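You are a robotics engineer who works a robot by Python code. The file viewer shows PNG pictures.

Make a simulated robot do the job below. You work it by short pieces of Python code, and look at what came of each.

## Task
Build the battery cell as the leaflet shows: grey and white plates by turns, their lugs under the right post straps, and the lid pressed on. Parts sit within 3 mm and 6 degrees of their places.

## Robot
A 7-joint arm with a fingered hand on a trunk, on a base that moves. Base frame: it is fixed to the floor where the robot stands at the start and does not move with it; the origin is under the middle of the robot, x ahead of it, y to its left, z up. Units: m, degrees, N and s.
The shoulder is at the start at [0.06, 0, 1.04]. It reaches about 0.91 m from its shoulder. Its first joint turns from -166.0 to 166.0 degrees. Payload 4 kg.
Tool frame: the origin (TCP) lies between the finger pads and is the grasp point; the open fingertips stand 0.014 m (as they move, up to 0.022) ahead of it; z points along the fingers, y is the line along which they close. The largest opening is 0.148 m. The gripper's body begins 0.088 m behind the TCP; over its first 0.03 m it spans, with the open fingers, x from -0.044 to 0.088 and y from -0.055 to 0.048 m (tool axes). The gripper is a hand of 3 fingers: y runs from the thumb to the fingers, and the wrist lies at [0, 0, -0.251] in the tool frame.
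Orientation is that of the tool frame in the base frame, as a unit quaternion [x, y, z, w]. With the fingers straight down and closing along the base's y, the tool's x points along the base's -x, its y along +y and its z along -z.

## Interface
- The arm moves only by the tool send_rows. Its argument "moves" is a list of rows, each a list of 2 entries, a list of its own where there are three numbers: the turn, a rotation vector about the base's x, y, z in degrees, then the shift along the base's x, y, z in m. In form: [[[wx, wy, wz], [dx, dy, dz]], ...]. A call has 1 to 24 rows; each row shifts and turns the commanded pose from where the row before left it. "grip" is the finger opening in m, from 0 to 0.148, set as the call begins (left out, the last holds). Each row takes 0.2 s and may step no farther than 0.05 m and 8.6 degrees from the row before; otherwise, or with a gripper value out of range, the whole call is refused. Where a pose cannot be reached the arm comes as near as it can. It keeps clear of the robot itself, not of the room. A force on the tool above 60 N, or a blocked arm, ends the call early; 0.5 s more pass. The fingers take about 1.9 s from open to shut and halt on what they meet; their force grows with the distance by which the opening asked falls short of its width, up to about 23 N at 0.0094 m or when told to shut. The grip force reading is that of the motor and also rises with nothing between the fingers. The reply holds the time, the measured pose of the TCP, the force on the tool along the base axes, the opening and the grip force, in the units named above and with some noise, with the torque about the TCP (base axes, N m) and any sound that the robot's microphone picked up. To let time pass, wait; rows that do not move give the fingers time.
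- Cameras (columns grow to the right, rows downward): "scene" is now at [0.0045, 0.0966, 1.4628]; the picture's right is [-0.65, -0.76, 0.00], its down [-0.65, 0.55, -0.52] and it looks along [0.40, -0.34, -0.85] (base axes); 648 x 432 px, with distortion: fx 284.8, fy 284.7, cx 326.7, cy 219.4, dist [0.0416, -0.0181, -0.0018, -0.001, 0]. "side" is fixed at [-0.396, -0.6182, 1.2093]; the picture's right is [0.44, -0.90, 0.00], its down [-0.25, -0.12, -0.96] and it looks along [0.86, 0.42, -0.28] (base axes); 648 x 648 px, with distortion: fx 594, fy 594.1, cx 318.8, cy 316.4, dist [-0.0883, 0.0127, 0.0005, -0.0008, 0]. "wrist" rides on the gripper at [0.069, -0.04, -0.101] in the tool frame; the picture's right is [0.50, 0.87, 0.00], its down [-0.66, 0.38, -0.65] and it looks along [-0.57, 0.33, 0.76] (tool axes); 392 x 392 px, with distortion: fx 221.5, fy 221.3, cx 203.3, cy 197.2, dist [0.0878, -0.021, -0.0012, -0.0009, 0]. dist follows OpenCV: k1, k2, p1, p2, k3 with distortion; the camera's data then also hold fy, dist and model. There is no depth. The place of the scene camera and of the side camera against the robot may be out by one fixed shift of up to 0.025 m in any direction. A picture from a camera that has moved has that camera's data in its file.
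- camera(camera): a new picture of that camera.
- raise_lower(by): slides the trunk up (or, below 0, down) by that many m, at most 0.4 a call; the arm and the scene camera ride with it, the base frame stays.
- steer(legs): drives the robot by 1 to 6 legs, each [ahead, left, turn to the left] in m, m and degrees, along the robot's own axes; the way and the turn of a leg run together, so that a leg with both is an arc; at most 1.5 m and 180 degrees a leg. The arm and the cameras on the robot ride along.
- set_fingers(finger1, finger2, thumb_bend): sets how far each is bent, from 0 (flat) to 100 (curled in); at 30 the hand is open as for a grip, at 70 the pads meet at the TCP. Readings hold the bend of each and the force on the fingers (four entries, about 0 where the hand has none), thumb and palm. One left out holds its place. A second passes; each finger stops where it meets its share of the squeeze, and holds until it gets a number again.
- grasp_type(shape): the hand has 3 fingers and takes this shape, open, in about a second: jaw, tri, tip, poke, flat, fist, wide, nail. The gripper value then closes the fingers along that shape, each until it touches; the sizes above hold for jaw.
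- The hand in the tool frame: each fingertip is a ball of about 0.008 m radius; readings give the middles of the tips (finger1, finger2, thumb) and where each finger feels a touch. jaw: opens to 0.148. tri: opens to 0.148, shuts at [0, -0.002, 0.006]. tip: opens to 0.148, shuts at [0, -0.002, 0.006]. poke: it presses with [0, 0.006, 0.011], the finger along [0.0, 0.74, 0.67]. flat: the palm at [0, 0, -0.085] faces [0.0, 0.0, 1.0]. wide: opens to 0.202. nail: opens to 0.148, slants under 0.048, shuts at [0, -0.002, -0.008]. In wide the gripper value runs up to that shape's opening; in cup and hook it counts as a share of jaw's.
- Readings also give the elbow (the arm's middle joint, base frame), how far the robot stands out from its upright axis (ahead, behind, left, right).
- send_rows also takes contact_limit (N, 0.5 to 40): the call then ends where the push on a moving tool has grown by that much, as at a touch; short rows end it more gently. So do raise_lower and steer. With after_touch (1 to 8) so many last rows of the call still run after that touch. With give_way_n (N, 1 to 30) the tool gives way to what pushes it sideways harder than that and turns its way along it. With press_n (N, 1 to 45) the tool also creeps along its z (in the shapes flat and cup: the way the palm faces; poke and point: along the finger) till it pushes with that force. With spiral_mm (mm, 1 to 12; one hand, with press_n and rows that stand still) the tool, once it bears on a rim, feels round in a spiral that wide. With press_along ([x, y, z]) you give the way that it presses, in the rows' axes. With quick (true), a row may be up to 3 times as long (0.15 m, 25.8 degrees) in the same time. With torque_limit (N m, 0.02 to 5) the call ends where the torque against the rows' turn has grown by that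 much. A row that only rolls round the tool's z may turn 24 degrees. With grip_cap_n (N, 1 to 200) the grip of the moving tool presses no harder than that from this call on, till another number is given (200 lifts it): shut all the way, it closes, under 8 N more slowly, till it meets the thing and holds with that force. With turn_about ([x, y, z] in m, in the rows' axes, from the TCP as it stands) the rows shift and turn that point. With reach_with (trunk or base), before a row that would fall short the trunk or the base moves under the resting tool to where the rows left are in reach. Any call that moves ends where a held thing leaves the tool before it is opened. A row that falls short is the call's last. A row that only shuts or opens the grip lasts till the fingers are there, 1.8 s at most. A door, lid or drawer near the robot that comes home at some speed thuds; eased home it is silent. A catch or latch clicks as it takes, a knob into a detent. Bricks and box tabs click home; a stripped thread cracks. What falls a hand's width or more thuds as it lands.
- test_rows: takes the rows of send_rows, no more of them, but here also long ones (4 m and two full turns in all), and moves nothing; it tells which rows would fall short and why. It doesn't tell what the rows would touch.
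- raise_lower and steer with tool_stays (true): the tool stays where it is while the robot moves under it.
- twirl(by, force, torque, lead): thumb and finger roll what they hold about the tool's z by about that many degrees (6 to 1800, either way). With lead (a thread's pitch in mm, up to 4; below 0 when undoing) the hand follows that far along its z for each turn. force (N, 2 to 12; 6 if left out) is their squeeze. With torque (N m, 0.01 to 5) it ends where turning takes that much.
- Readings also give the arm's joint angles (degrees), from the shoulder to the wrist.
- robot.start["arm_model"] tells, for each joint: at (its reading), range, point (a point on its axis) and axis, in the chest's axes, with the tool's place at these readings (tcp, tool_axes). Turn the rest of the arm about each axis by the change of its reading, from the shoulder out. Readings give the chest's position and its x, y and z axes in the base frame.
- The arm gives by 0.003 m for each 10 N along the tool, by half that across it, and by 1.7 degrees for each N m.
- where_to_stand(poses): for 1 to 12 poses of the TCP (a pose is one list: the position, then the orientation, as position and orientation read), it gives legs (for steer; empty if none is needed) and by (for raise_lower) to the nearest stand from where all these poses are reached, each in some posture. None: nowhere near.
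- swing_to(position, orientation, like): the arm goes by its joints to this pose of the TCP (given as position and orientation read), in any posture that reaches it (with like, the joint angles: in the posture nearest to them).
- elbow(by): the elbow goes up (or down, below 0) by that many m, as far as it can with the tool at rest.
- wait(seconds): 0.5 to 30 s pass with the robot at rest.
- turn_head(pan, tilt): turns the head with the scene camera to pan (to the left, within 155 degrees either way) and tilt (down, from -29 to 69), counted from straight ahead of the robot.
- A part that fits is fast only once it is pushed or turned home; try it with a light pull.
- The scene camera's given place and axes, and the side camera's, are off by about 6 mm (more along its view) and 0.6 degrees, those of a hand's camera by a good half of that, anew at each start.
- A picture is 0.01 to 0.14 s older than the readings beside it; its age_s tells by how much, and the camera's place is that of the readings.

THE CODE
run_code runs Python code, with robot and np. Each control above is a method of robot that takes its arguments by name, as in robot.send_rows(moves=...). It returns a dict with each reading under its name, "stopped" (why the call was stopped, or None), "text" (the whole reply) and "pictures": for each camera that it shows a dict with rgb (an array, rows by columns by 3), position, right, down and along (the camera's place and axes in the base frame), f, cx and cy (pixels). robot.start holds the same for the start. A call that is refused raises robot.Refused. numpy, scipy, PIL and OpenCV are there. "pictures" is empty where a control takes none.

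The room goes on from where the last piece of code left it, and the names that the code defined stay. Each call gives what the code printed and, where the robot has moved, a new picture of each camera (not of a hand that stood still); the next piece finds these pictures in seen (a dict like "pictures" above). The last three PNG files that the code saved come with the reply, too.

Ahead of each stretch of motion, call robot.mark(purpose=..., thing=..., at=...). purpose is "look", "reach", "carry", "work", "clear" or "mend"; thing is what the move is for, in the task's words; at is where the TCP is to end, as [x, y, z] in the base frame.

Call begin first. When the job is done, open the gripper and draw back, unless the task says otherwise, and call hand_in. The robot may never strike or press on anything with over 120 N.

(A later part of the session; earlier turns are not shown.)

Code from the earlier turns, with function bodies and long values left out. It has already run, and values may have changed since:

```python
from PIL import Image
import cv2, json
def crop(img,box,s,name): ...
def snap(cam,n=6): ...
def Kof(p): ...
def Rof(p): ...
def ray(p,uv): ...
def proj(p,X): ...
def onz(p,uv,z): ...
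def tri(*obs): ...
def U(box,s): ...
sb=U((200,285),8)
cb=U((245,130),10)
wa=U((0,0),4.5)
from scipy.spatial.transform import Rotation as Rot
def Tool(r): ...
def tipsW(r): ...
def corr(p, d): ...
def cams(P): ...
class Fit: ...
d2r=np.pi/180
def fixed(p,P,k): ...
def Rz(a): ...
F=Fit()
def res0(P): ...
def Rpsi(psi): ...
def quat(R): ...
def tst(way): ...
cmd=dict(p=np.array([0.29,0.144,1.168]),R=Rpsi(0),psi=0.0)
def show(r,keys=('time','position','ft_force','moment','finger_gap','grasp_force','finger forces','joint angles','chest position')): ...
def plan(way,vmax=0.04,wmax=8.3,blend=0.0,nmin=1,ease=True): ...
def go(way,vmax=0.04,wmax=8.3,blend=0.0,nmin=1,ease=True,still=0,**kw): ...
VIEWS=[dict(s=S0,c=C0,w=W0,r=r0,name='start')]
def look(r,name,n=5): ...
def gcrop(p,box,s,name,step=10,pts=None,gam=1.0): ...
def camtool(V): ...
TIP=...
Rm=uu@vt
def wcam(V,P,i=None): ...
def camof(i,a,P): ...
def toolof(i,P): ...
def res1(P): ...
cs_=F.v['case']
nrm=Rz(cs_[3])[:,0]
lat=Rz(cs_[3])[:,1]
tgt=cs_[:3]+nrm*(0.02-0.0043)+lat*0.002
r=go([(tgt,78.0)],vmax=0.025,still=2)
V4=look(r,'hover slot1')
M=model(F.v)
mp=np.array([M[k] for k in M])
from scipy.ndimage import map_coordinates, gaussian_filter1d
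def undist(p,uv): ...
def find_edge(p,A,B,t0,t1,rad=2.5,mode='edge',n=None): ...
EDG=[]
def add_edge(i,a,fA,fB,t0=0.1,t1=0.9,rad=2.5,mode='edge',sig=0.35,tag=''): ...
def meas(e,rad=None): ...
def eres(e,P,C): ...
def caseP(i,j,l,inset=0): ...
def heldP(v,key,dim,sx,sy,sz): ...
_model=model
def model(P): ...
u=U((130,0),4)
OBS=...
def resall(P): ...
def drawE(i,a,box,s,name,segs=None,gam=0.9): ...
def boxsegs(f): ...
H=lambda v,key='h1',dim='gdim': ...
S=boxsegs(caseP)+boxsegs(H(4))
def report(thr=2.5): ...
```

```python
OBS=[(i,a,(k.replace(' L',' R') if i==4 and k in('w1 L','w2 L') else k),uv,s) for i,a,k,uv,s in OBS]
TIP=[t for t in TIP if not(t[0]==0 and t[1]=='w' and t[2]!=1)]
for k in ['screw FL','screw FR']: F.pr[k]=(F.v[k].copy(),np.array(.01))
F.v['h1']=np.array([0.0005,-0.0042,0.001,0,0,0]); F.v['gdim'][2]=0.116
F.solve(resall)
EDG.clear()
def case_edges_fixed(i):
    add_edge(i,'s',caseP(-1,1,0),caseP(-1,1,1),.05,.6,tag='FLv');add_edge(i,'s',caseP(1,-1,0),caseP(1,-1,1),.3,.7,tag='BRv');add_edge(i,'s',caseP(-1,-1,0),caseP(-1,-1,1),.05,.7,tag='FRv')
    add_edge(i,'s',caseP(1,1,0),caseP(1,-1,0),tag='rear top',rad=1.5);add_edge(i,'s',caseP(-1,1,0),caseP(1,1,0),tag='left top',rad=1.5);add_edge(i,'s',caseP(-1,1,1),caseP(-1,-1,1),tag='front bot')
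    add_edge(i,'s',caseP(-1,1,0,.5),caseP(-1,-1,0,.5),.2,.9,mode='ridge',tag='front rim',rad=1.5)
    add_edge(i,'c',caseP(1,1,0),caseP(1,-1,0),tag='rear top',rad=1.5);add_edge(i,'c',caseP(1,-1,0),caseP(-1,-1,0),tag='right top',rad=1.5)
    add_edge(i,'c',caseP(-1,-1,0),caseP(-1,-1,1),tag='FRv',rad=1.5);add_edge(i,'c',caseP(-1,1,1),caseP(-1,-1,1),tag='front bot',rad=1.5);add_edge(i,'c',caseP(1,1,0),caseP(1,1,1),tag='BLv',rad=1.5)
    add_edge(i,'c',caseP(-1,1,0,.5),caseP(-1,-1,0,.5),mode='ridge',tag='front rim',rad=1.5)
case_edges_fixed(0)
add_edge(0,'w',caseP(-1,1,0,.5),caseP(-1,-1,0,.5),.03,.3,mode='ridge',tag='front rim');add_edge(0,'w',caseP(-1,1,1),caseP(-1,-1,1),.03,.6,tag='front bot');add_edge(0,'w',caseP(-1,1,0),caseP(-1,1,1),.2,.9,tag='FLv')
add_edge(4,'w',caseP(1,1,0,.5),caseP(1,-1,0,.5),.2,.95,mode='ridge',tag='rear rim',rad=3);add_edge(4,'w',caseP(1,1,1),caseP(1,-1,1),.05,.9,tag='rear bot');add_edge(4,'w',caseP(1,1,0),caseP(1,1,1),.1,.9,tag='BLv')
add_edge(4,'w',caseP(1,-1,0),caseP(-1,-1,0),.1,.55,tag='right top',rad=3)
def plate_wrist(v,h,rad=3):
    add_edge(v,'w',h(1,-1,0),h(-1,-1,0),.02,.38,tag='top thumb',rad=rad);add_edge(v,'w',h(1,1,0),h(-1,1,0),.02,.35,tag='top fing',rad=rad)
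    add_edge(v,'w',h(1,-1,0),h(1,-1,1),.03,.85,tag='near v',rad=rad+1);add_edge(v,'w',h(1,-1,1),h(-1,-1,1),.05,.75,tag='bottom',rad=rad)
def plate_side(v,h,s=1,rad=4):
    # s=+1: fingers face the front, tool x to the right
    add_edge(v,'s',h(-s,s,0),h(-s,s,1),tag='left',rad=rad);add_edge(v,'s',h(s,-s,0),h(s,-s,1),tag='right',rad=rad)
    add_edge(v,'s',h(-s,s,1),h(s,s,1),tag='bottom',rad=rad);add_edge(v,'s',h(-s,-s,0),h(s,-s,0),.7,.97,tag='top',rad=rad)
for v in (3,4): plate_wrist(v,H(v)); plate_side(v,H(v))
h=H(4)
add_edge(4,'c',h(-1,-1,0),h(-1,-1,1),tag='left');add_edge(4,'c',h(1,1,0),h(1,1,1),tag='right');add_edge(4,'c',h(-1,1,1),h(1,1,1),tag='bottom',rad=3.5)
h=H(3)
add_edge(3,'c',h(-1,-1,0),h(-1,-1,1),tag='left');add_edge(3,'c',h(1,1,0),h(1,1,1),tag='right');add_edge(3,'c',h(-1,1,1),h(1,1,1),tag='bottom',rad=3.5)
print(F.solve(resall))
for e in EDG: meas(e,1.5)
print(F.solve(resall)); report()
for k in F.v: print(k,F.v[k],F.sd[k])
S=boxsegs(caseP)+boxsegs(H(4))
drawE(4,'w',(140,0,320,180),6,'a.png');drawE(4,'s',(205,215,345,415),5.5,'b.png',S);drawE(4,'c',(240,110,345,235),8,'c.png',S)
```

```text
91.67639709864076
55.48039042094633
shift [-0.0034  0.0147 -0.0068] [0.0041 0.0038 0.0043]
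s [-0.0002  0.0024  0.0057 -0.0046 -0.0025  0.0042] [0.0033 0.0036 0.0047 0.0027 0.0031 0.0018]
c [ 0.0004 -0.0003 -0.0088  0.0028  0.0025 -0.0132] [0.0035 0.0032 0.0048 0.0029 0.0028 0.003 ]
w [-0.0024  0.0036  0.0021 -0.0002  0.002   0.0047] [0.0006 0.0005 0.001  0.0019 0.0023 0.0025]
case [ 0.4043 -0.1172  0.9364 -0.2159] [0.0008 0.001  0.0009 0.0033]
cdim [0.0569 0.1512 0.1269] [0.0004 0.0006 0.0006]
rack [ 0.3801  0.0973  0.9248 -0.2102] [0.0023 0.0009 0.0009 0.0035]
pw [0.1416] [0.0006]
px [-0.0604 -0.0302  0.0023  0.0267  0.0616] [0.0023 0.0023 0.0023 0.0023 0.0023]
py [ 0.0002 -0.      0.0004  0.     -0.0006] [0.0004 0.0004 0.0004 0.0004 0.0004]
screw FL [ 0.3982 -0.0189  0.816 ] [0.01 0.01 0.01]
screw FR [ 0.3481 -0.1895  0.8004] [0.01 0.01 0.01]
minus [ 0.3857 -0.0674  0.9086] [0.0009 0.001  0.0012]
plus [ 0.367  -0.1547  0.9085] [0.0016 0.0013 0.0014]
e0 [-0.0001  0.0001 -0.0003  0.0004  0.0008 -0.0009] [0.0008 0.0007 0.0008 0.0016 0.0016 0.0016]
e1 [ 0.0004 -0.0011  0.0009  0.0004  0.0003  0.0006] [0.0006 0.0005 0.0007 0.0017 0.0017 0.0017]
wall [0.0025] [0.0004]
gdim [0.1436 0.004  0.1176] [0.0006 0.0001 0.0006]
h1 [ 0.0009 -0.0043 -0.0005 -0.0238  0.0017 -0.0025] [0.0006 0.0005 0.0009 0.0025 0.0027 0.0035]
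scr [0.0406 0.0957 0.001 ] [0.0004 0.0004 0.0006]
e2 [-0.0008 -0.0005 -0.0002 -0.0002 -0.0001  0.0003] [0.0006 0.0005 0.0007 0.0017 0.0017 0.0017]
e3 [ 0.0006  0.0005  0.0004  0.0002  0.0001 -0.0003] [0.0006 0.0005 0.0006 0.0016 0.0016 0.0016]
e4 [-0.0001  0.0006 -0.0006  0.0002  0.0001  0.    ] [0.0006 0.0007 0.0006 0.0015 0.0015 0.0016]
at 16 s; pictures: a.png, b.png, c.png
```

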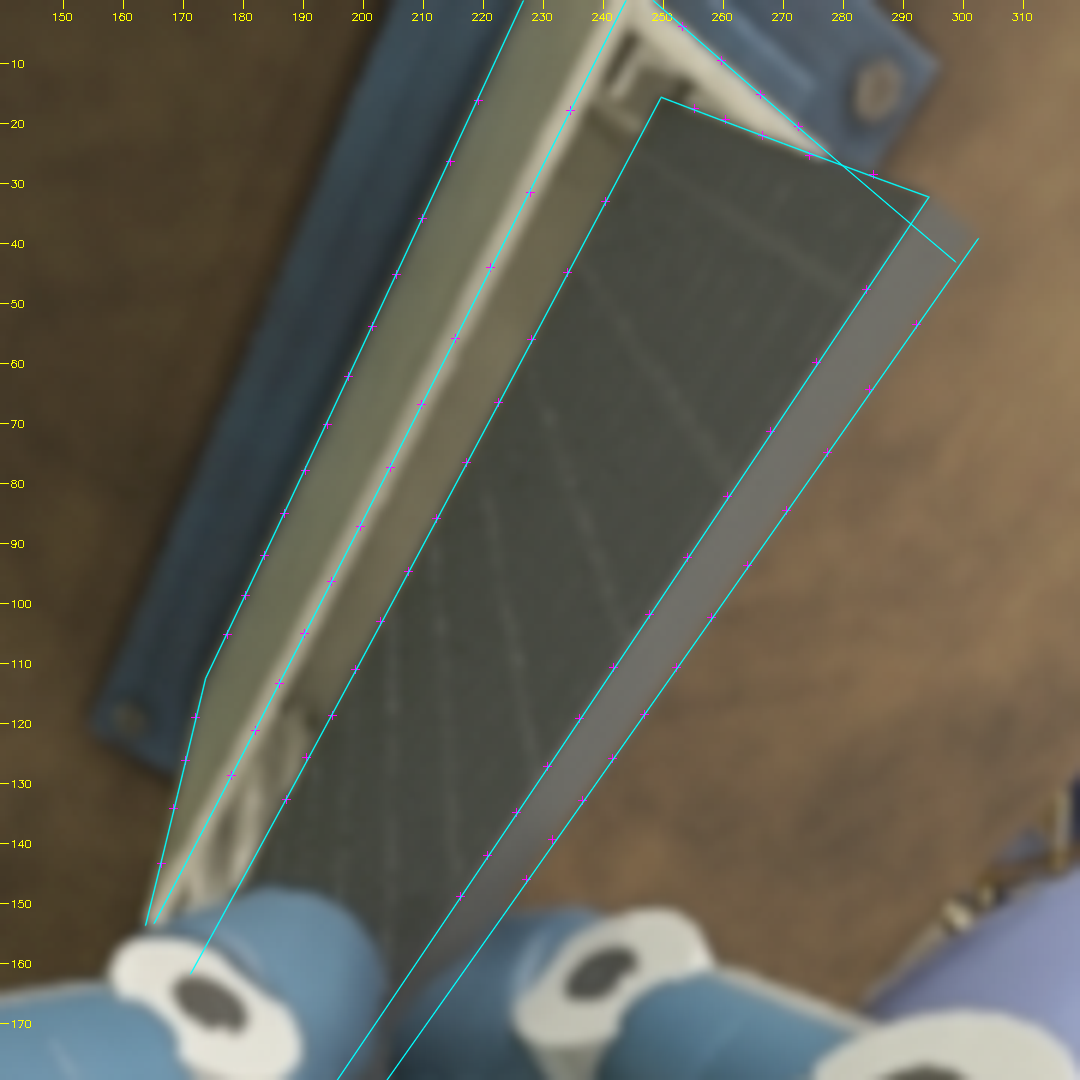

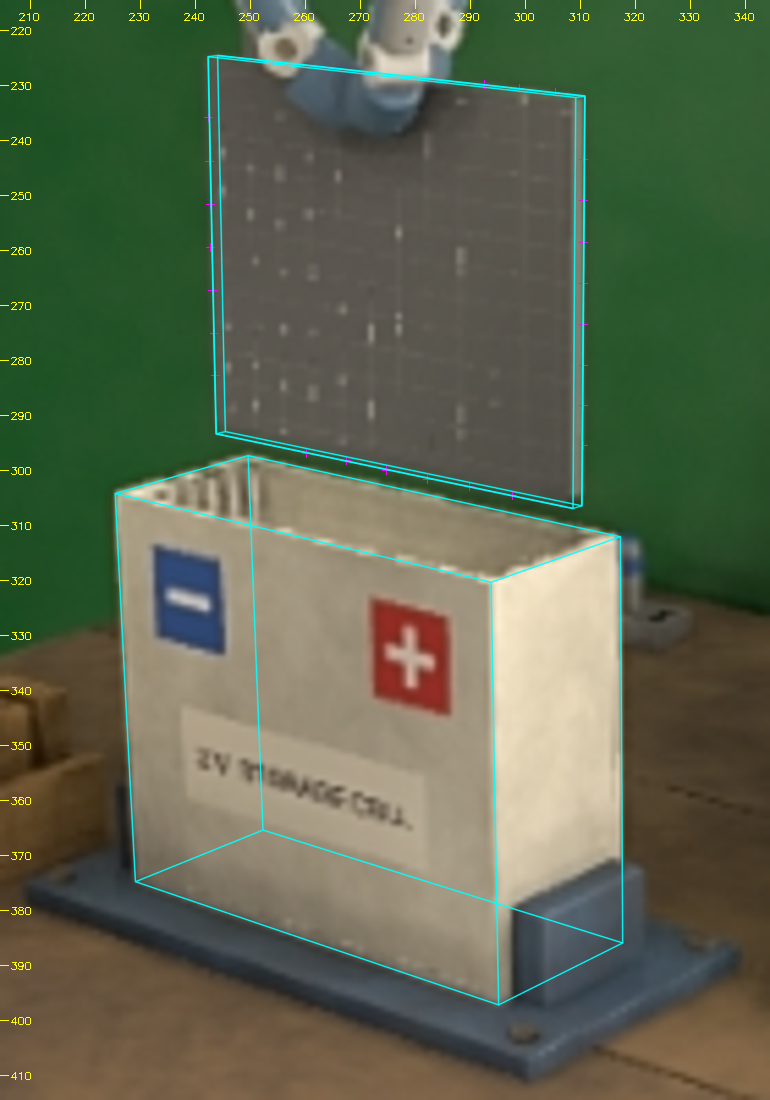

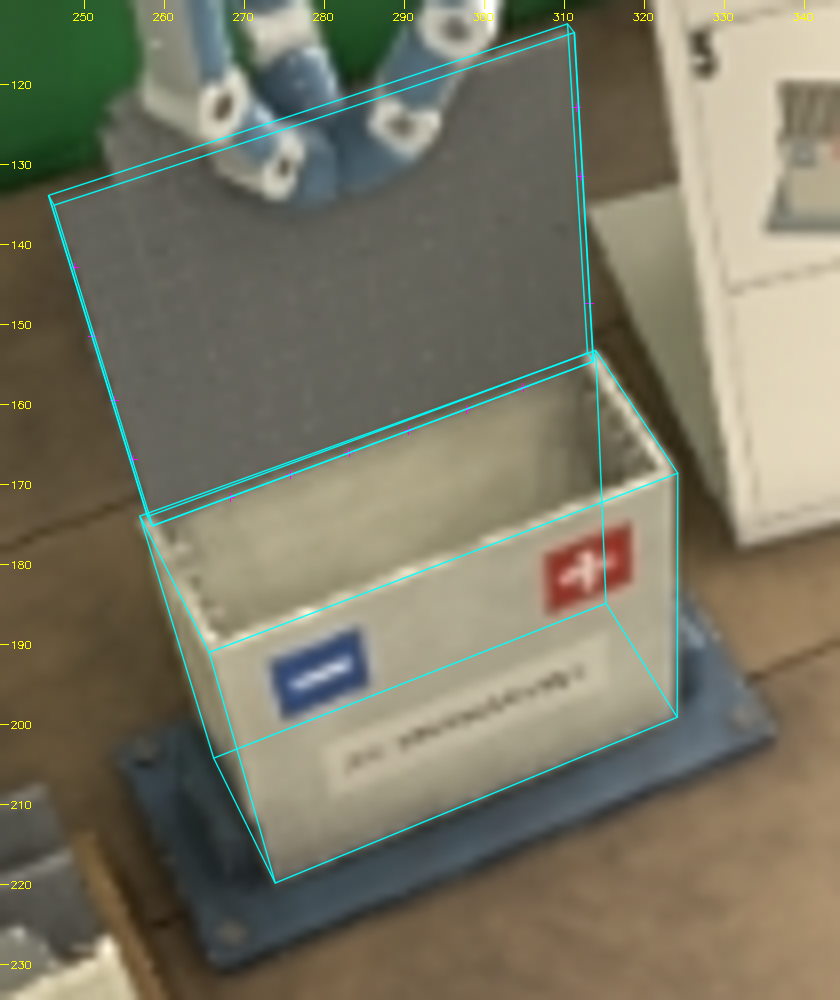

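```python
def Cw(P,n,l,z=0): 
    c=P['case']; return c[:3]+Rz(c[3])@np.array([n,l,z])
def toC(P,X): 
    c=P['case']; return (np.array(X)-c[:3])@Rz(c[3])
def rect(p,O,ax,ay,rx,ry,res=0.0001,gam=1.0):
    xs=np.arange(rx[0],rx[1],res);ys=np.arange(ry[0],ry[1],res)
    X=O+xs[None,:,None]*ax+ys[:,None,None]*ay
    c=(X.reshape(-1,3)-p['position'])@Rof(p).T; x=c[:,0]/c[:,2];y=c[:,1]/c[:,2];r2=x*x+y*y;k1,k2,p1,p2,k3=p['dist']
    f=1+k1*r2+k2*r2*r2;xd=x*f+2*p1*x*y+p2*(r2+2*x*x);yd=y*f+p1*(r2+2*y*y)+2*p2*x*y
    uv=np.stack([xd*p['f']+p['cx'],yd*p['fy']+p['cy']],1).reshape(len(ys),len(xs),2).astype(np.float32)
    im=cv2.remap(p['rgb'],uv[...,0],uv[...,1],cv2.INTER_CUBIC)
    im=(255*(im/255.)**gam).astype(np.uint8)
    st=0.005 if res<0.00016 else 0.01
    for x in np.arange(np.ceil(rx[0]/st)*st,rx[1],st):
        X=int(round((x-rx[0])/res));cv2.line(im,(X,0),(X,10),(255,0,0),1);cv2.putText(im,'%d'%round(x*1000),(X-10,22),0,.35,(255,0,0),1)
    for y in np.arange(np.ceil(ry[0]/st)*st,ry[1],st):
        Y=int(round((y-ry[0])/res));cv2.line(im,(0,Y),(10,Y),(255,0,0),1);cv2.putText(im,'%d'%round(y*1000),(12,Y+4),0,.35,(255,0,0),1)
    return im
P=F.v; nrm=Rz(P['case'][3])[:,0]; lat=Rz(P['case'][3])[:,1]; up=np.array([0,0,1.])
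a=rect(camof(0,'s',P),Cw(P,0,0.0685),nrm,-up,(-.035,.035),(-.005,.025))
b=rect(camof(4,'w',P),Cw(P,0,0),nrm,-lat,(-.035,.035),(.05,.08))
c=rect(camof(0,'c',P),Cw(P,0,0),nrm,-lat,(-.035,.035),(.05,.08))
d=rect(camof(0,'c',P),Cw(P,0,0),nrm,-lat,(-.035,.035),(-.08,-.05))
e=rect(camof(4,'w',P),Cw(P,0,0.0685),nrm,-up,(-.01,.04),(-.005,.135),res=0.00015)
Image.fromarray(np.concatenate([a,b,c,d],0)).save('a.png');Image.fromarray(e).save('b.png')
def corners(v,key,dim,P=None):
    P=P or F.v
    for sz in (0,1): print(['top','bottom'][sz],[np.round(toC(P,heldP(v,key,dim,sx,0,sz)(P))*1000,1) for sx in (-1,1)])
corners(4,'h1','gdim')
```

```text
top [array([ 19.2,  74.9, 127.7]), array([ 20.4, -68.7, 127.7])]
bottom [array([16.2, 74.9, 10.1]), array([ 17.4, -68.8,  10.2])]
at 16 s; pictures: a.png, b.png
```

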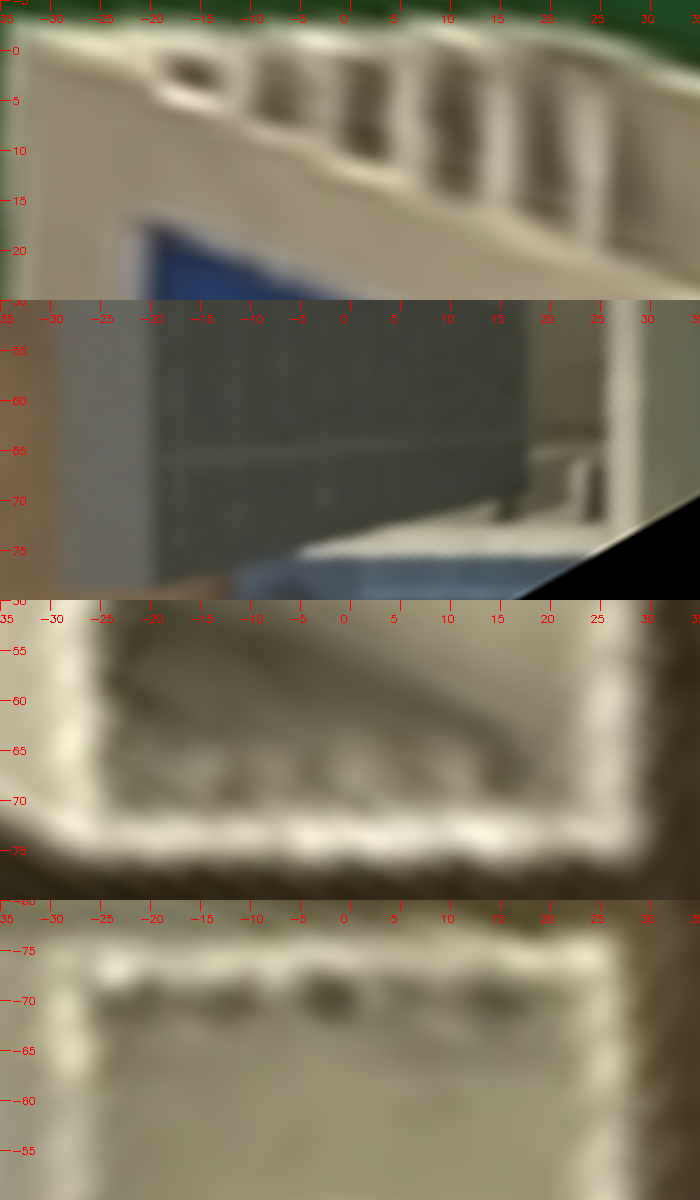

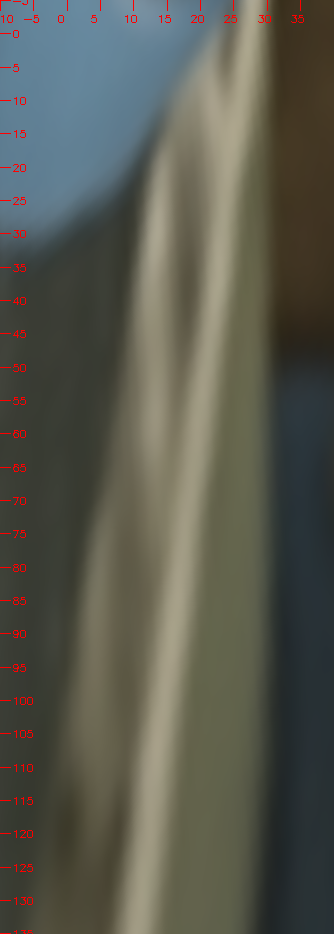

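```python
def split(R):
    # R = tilt * Rpsi(psi), psi near cmd psi
    D=R@Rpsi(cmd['psi']).T; yaw=np.degrees(np.arctan2(D[1,0]-D[0,1],D[0,0]+D[1,1])); psi=cmd['psi']+yaw
    return psi,Rot.from_matrix(R@Rpsi(psi).T).as_rotvec(degrees=True)
def plate_goal(v,key,dim,n,zb,flip):
    """commanded pose that puts the held plate upright at slot n with its bottom zb over the rim"""
    P=F.v;p,R=toolof(v,P);q=P[key];Rp=R@Rot.from_rotvec(q[3:]).as_matrix();pp=p+R@q[:3]
    Rg=Rpsi(np.degrees(P['case'][3])+(90 if flip>0 else -90)); pg=Cw(P,n,0,zb+P[dim][2])
    D=Rg@Rp.T; pn=pg+D@(p-pp)
    psi,tilt=split(D@cmd['R'])
    return cmd['p']+(pn-p),psi,tilt
g=plate_goal(4,'h1','gdim',0.018,0.003,1); print(g,cmd)
r=go([g],nmin=3,still=2)
V5=look(r,'aligned 1'); F.add('e5',np.zeros(6),[.0008]*3+[.1*d2r]*3)
def case_wrist(v,s=1,rad=3):
    add_edge(v,'w',caseP(s,s,0,.5),caseP(s,-s,0,.5),.2,.95,mode='ridge',tag='rim',rad=rad);add_edge(v,'w',caseP(s,s,1),caseP(s,-s,1),.05,.9,tag='bot',rad=rad);add_edge(v,'w',caseP(s,s,0),caseP(s,s,1),.1,.9,tag='far v',rad=rad)
    add_edge(v,'w',caseP(s,-s,0),caseP(-s,-s,0),.1,.5,tag='near top',rad=rad)
case_wrist(5);plate_wrist(5,H(5),2);plate_side(5,H(5),1,2)
h=H(5);add_edge(5,'c',h(-1,-1,0),h(-1,-1,1),tag='left');add_edge(5,'c',h(1,1,0),h(1,1,1),tag='right');add_edge(5,'c',h(-1,1,1),h(1,1,1),tag='bottom')
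print(F.solve(resall));report();corners(5,'h1','gdim');print(F.v['e5'],camtool(V5)[0])
drawE(5,'w',(140,0,320,180),6,'a.png');drawE(5,'s',(215,215,335,335),8,'b.png')
```

```text
(array([ 0.4181, -0.1191,  1.0558]), np.float64(77.49629240712477), array([-0.3021, -1.4311, -0.    ])) {'p': array([ 0.4206, -0.1165,  1.063 ]), 'R': array([[-0.2079, -0.9781,  0.    ],
       [-0.9781,  0.2079,  0.    ],
       [ 0.    ,  0.    , -1.    ]]), 'psi': np.float64(78.0), 'tilt': array([0., 0., 0.])}
stopped: None | {'time': 17.1, 'position': [0.4195, -0.1192, 1.0565], 'ft_force': [-0.5, 0.4, -3.0], 'moment': [0.0, 0.07, -0.02], 'finger_gap': 0.005, 'grasp_force': 22.9, 'finger forces': [0.0, 0.0, 0.0, 0.1, 20.4, 0.0], 'joint angles': [86.6, 45.4, 105.2, 105.4, -44.3, 88.7, -142.7], 'chest position': [0.0007, -0.0006, 1.0393]} dR [-0.14  0.34  0.07] cmd [ 0.4181 -0.1191  1.0558] 77.49629240712477
touch [None, None, [0.0004, -0.0051, 0.0053]]
83.7143761981266
edge 5 w near top [-0.1 -0.1  1.4 -2.3]
edge 5 c right [ 0.2 -0.7 -1.2  0.1]
top [array([ 17.8,  71.7, 119. ]), array([ 18. , -71.8, 119.7])]
bottom [array([17.5, 71.2,  1.3]), array([ 17.8, -72.4,   2. ])]
[-0.0011 -0.     -0.0008 -0.0001 -0.001  -0.0001] [ 0.0689 -0.0365 -0.0995]
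at 17 s; pictures: scene, wrist, side, a.png, b.png
```

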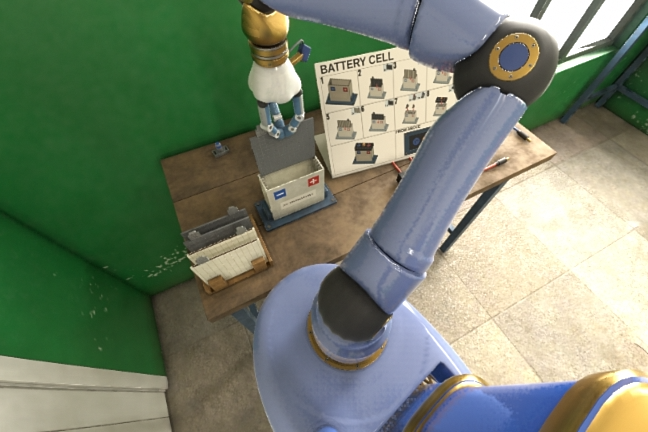

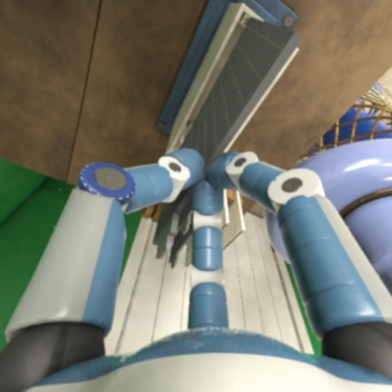

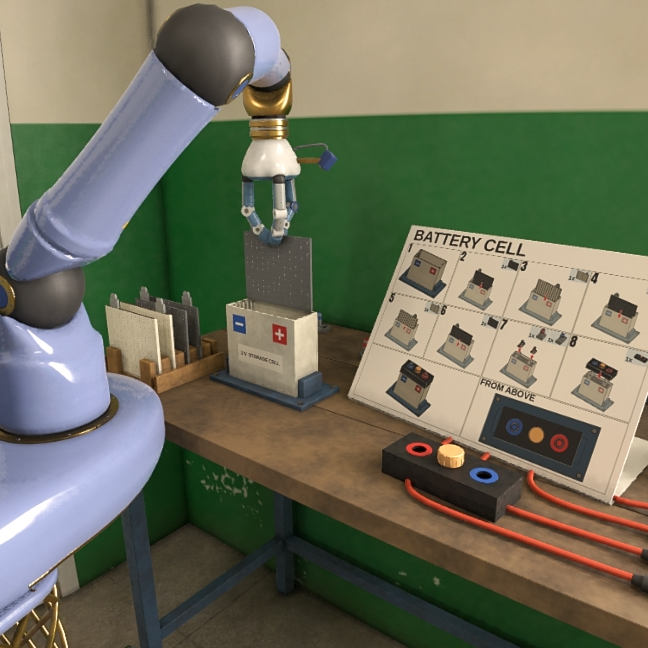

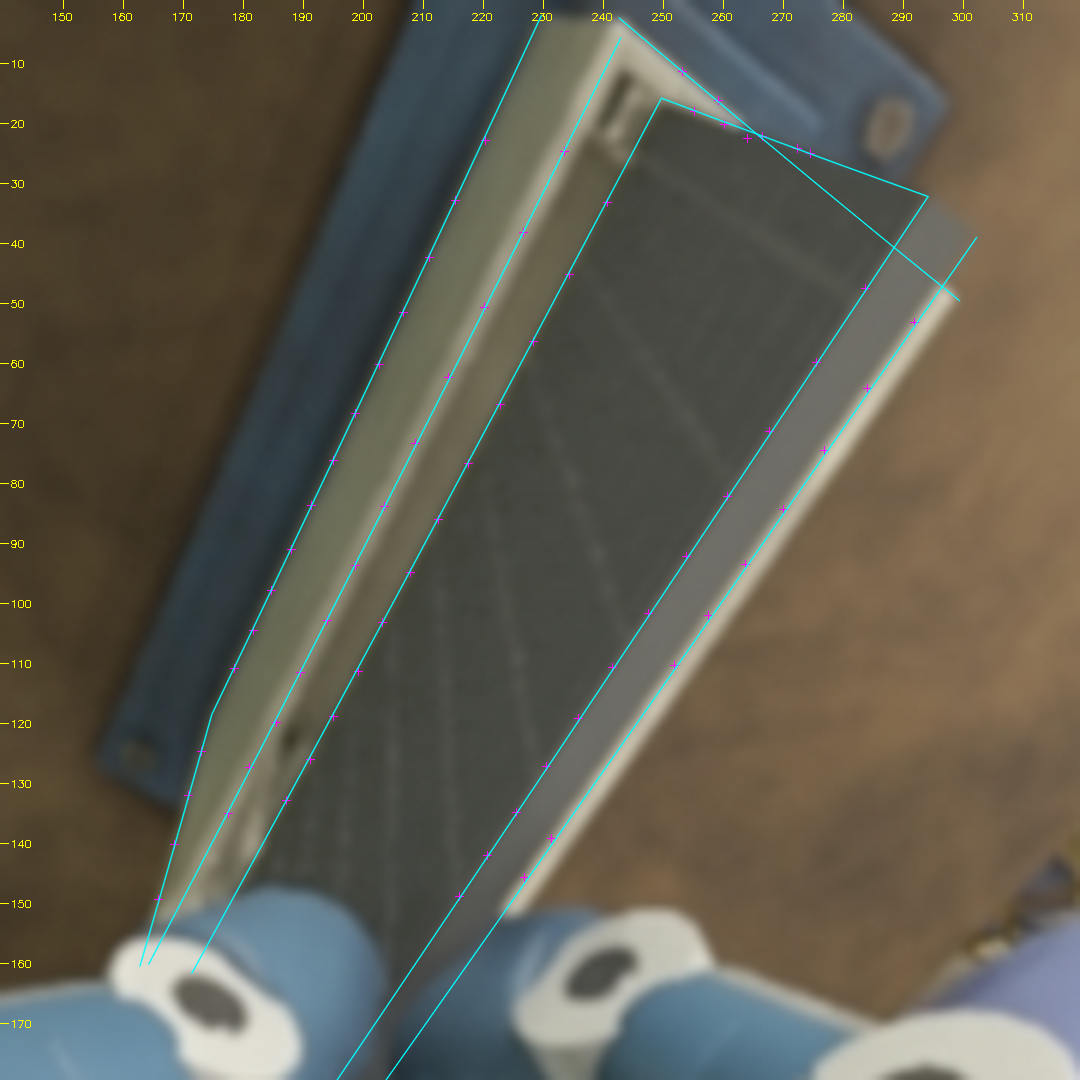

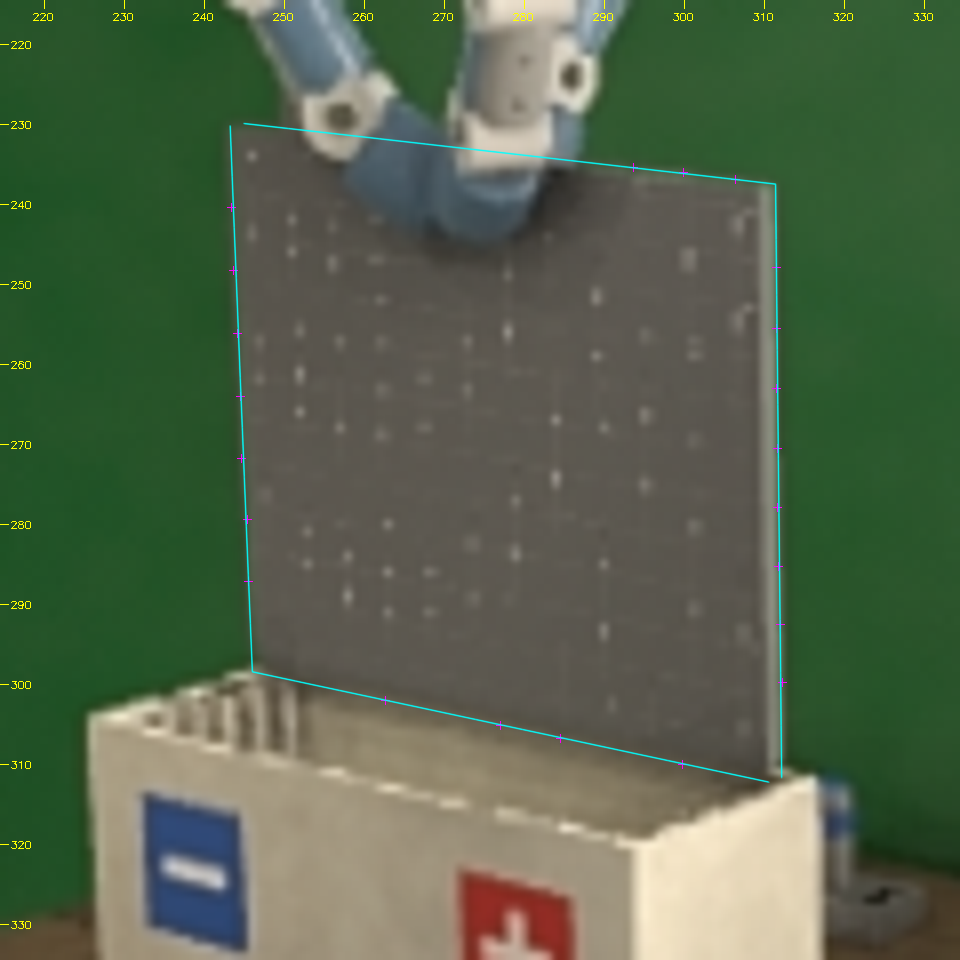

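```python
EDG[:]=[e for e in EDG if not(e['i']==5 and e['tag']=='near top')]
P=F.v; nrm=Rz(P['case'][3])[:,0]; lat=Rz(P['case'][3])[:,1]
a=cmd['p']+nrm*0.0003+lat*0.0005-up*0.002
b=a-up*0.102
robot.mark(purpose='carry',thing='grey plate 1',at=b.tolist())
r=go([(a,cmd['psi'],cmd['tilt']),(b,cmd['psi'],cmd['tilt'])],vmax=0.012,contact_limit=4,still=2)
print(r['text'])
V6=look(r,'in 1')
gcrop(V6['w'],(110,0,392,260),4,'a.png',gam=0.8);gcrop(V6['s'],(215,245,335,345),9,'b.png')
```

```text
stopped: None | {'time': 21.9, 'position': [0.4183, -0.1179, 0.9511], 'ft_force': [0.0, -0.3, -2.1], 'moment': [-0.01, 0.02, 0.01], 'finger_gap': 0.005, 'grasp_force': 22.7, 'finger forces': [0.1, 0.1, 0.0, 0.0, 20.7, 0.0], 'joint angles': [84.1, 50.1, 94.7, 117.4, -52.9, 75.3, -137.2], 'chest position': [0.0007, -0.0006, 1.0393]} dR [-0.07  0.25  0.07] cmd [ 0.4185 -0.1187  0.9518] 77.49629240712477
touch [None, None, [0.0005, -0.0065, 0.0052]]
time: 21.9
position: [0.4183, -0.1179, 0.9511]
orientation: [-0.626, 0.779, -0.009, 0.006]
ft_force: [0.0, -0.3, -2.1]
mean force: [-0.47, -0.29, -2.93]
moment: [-0.01, 0.02, 0.01]
finger_gap: 0.005
grasp_force: 22.7
shape: jaw
bend: [71.0, 71.0, 68.0]
finger forces: [0.1, 0.1, 0.0, 0.0, 20.7, 0.0]
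fingertips: [[0.0052, 0.0037, 0.0053], [-0.0047, 0.0038, 0.0038], [0.0004, -0.0113, 0.0044]]
touch: [-, -, [0.0005, -0.0065, 0.0052]]
joint angles: [84.1, 50.1, 94.7, 117.4, -52.9, 75.3, -137.2]
elbow: [0.1213, -0.2514, 1.2599]
joints allow a turn about the tool's z of: [350.0, -50.0]
trunk travel left (down, up): [-0.475, 0.115]
robot x, y, heading: [0.0007, 0.0012, 0.2]
stands out: [0.475, 0.285, 0.298, 0.333]
chest position: [0.0007, -0.0006, 1.0393]
chest axes: [[1.0, 0.0, -0.0002], [0.0, 1.0, 0.0001], [0.0002, -0.0001, 1.0]]
head pan, tilt: [-40.2, 58.5]
at 22 s; pictures: scene, wrist, side, a.png, b.png
```

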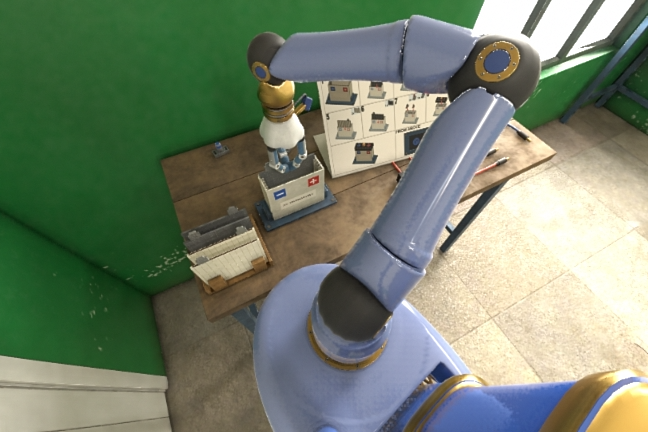

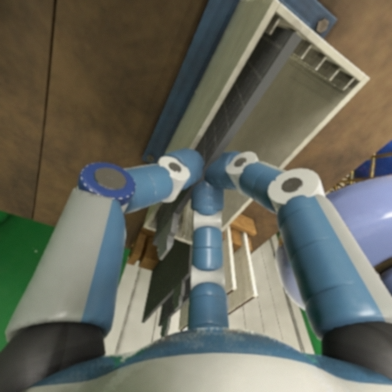

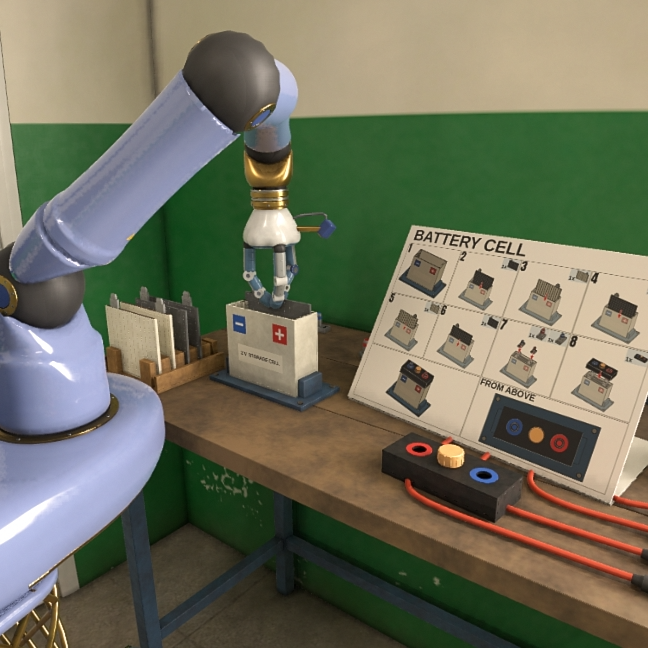

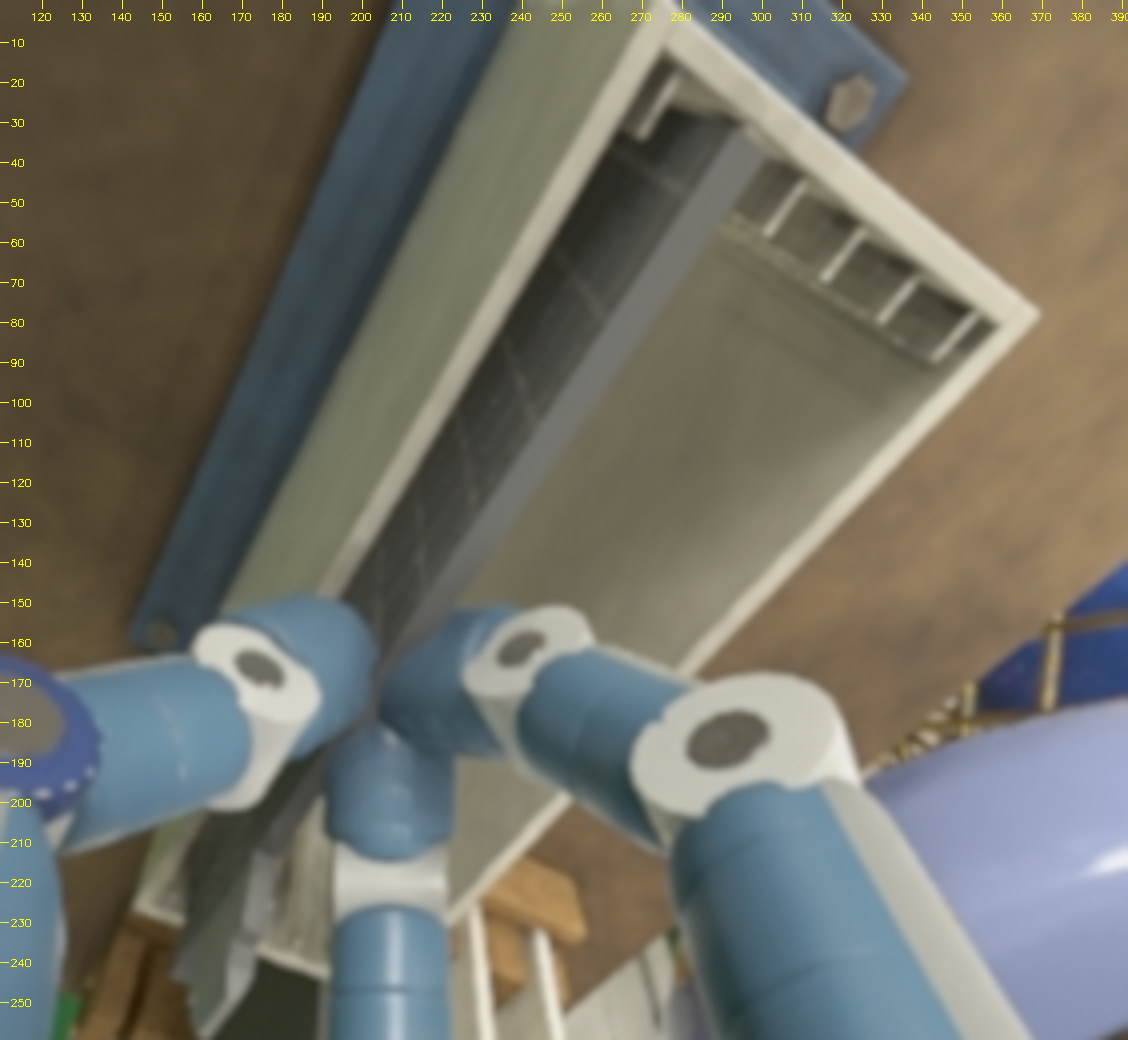

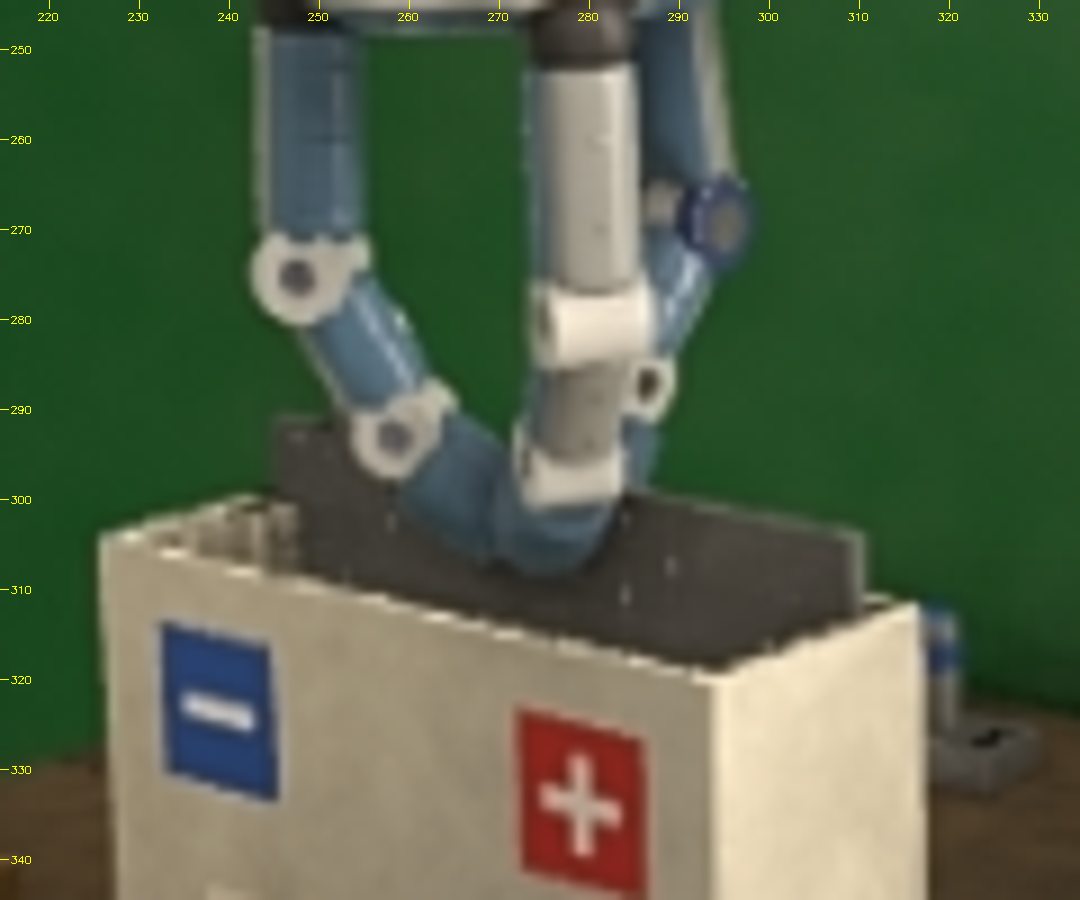

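```python
robot.mark(purpose='clear',thing='grey plate 1',at=(cmd['p']+[0,0,.04]).tolist())
r=robot.send_rows(moves=[[[0,0,0],[0,0,0]]],grip=0.024); show(r); print(r['text'])
V7=look(r,'released 1')
gcrop(V7['w'],(110,0,392,280),4,'a.png',gam=0.8);gcrop(V7['s'],(215,245,335,345),9,'b.png')
```

```text
stopped: None | {'time': 23.1, 'position': [0.4184, -0.1179, 0.9508], 'ft_force': [0.3, 0.4, 0.1], 'moment': [0.0, -0.01, 0.01], 'finger_gap': 0.0233, 'grasp_force': 0.1, 'finger forces': [0.0, 0.1, 0.0, 0.0, 0.0, 0.0], 'joint angles': [84.1, 50.1, 94.6, 117.4, -53.0, 75.2, -137.2], 'chest position': [0.0005, -0.0005, 1.0393]} dR [-0.16  0.18  0.16] cmd [ 0.4185 -0.1187  0.9518] 77.49629240712477
time: 23.1
position: [0.4184, -0.1179, 0.9508]
orientation: [-0.627, 0.779, -0.01, 0.006]
ft_force: [0.3, 0.4, 0.1]
mean force: [-0.3, -0.16, -0.79]
moment: [0.0, -0.01, 0.01]
finger_gap: 0.0233
grasp_force: 0.1
shape: jaw
bend: [64.0, 64.0, 64.0]
finger forces: [0.0, 0.1, 0.0, 0.0, 0.0, 0.0]
fingertips: [[0.0172, 0.0093, 0.0059], [-0.0158, 0.0087, 0.0056], [0.0003, -0.0203, 0.0055]]
joint angles: [84.1, 50.1, 94.6, 117.4, -53.0, 75.2, -137.2]
elbow: [0.1213, -0.2514, 1.2599]
joints allow a turn about the tool's z of: [350.0, -50.0]
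trunk travel left (down, up): [-0.475, 0.115]
robot x, y, heading: [0.0007, 0.0012, 0.2]
stands out: [0.481, 0.285, 0.298, 0.333]
chest position: [0.0005, -0.0005, 1.0393]
chest axes: [[1.0, 0.0, 0.0], [0.0, 1.0, 0.0], [0.0, 0.0, 1.0]]
head pan, tilt: [-40.2, 58.5]
at 23 s; pictures: scene, wrist, side, a.png, b.png
```

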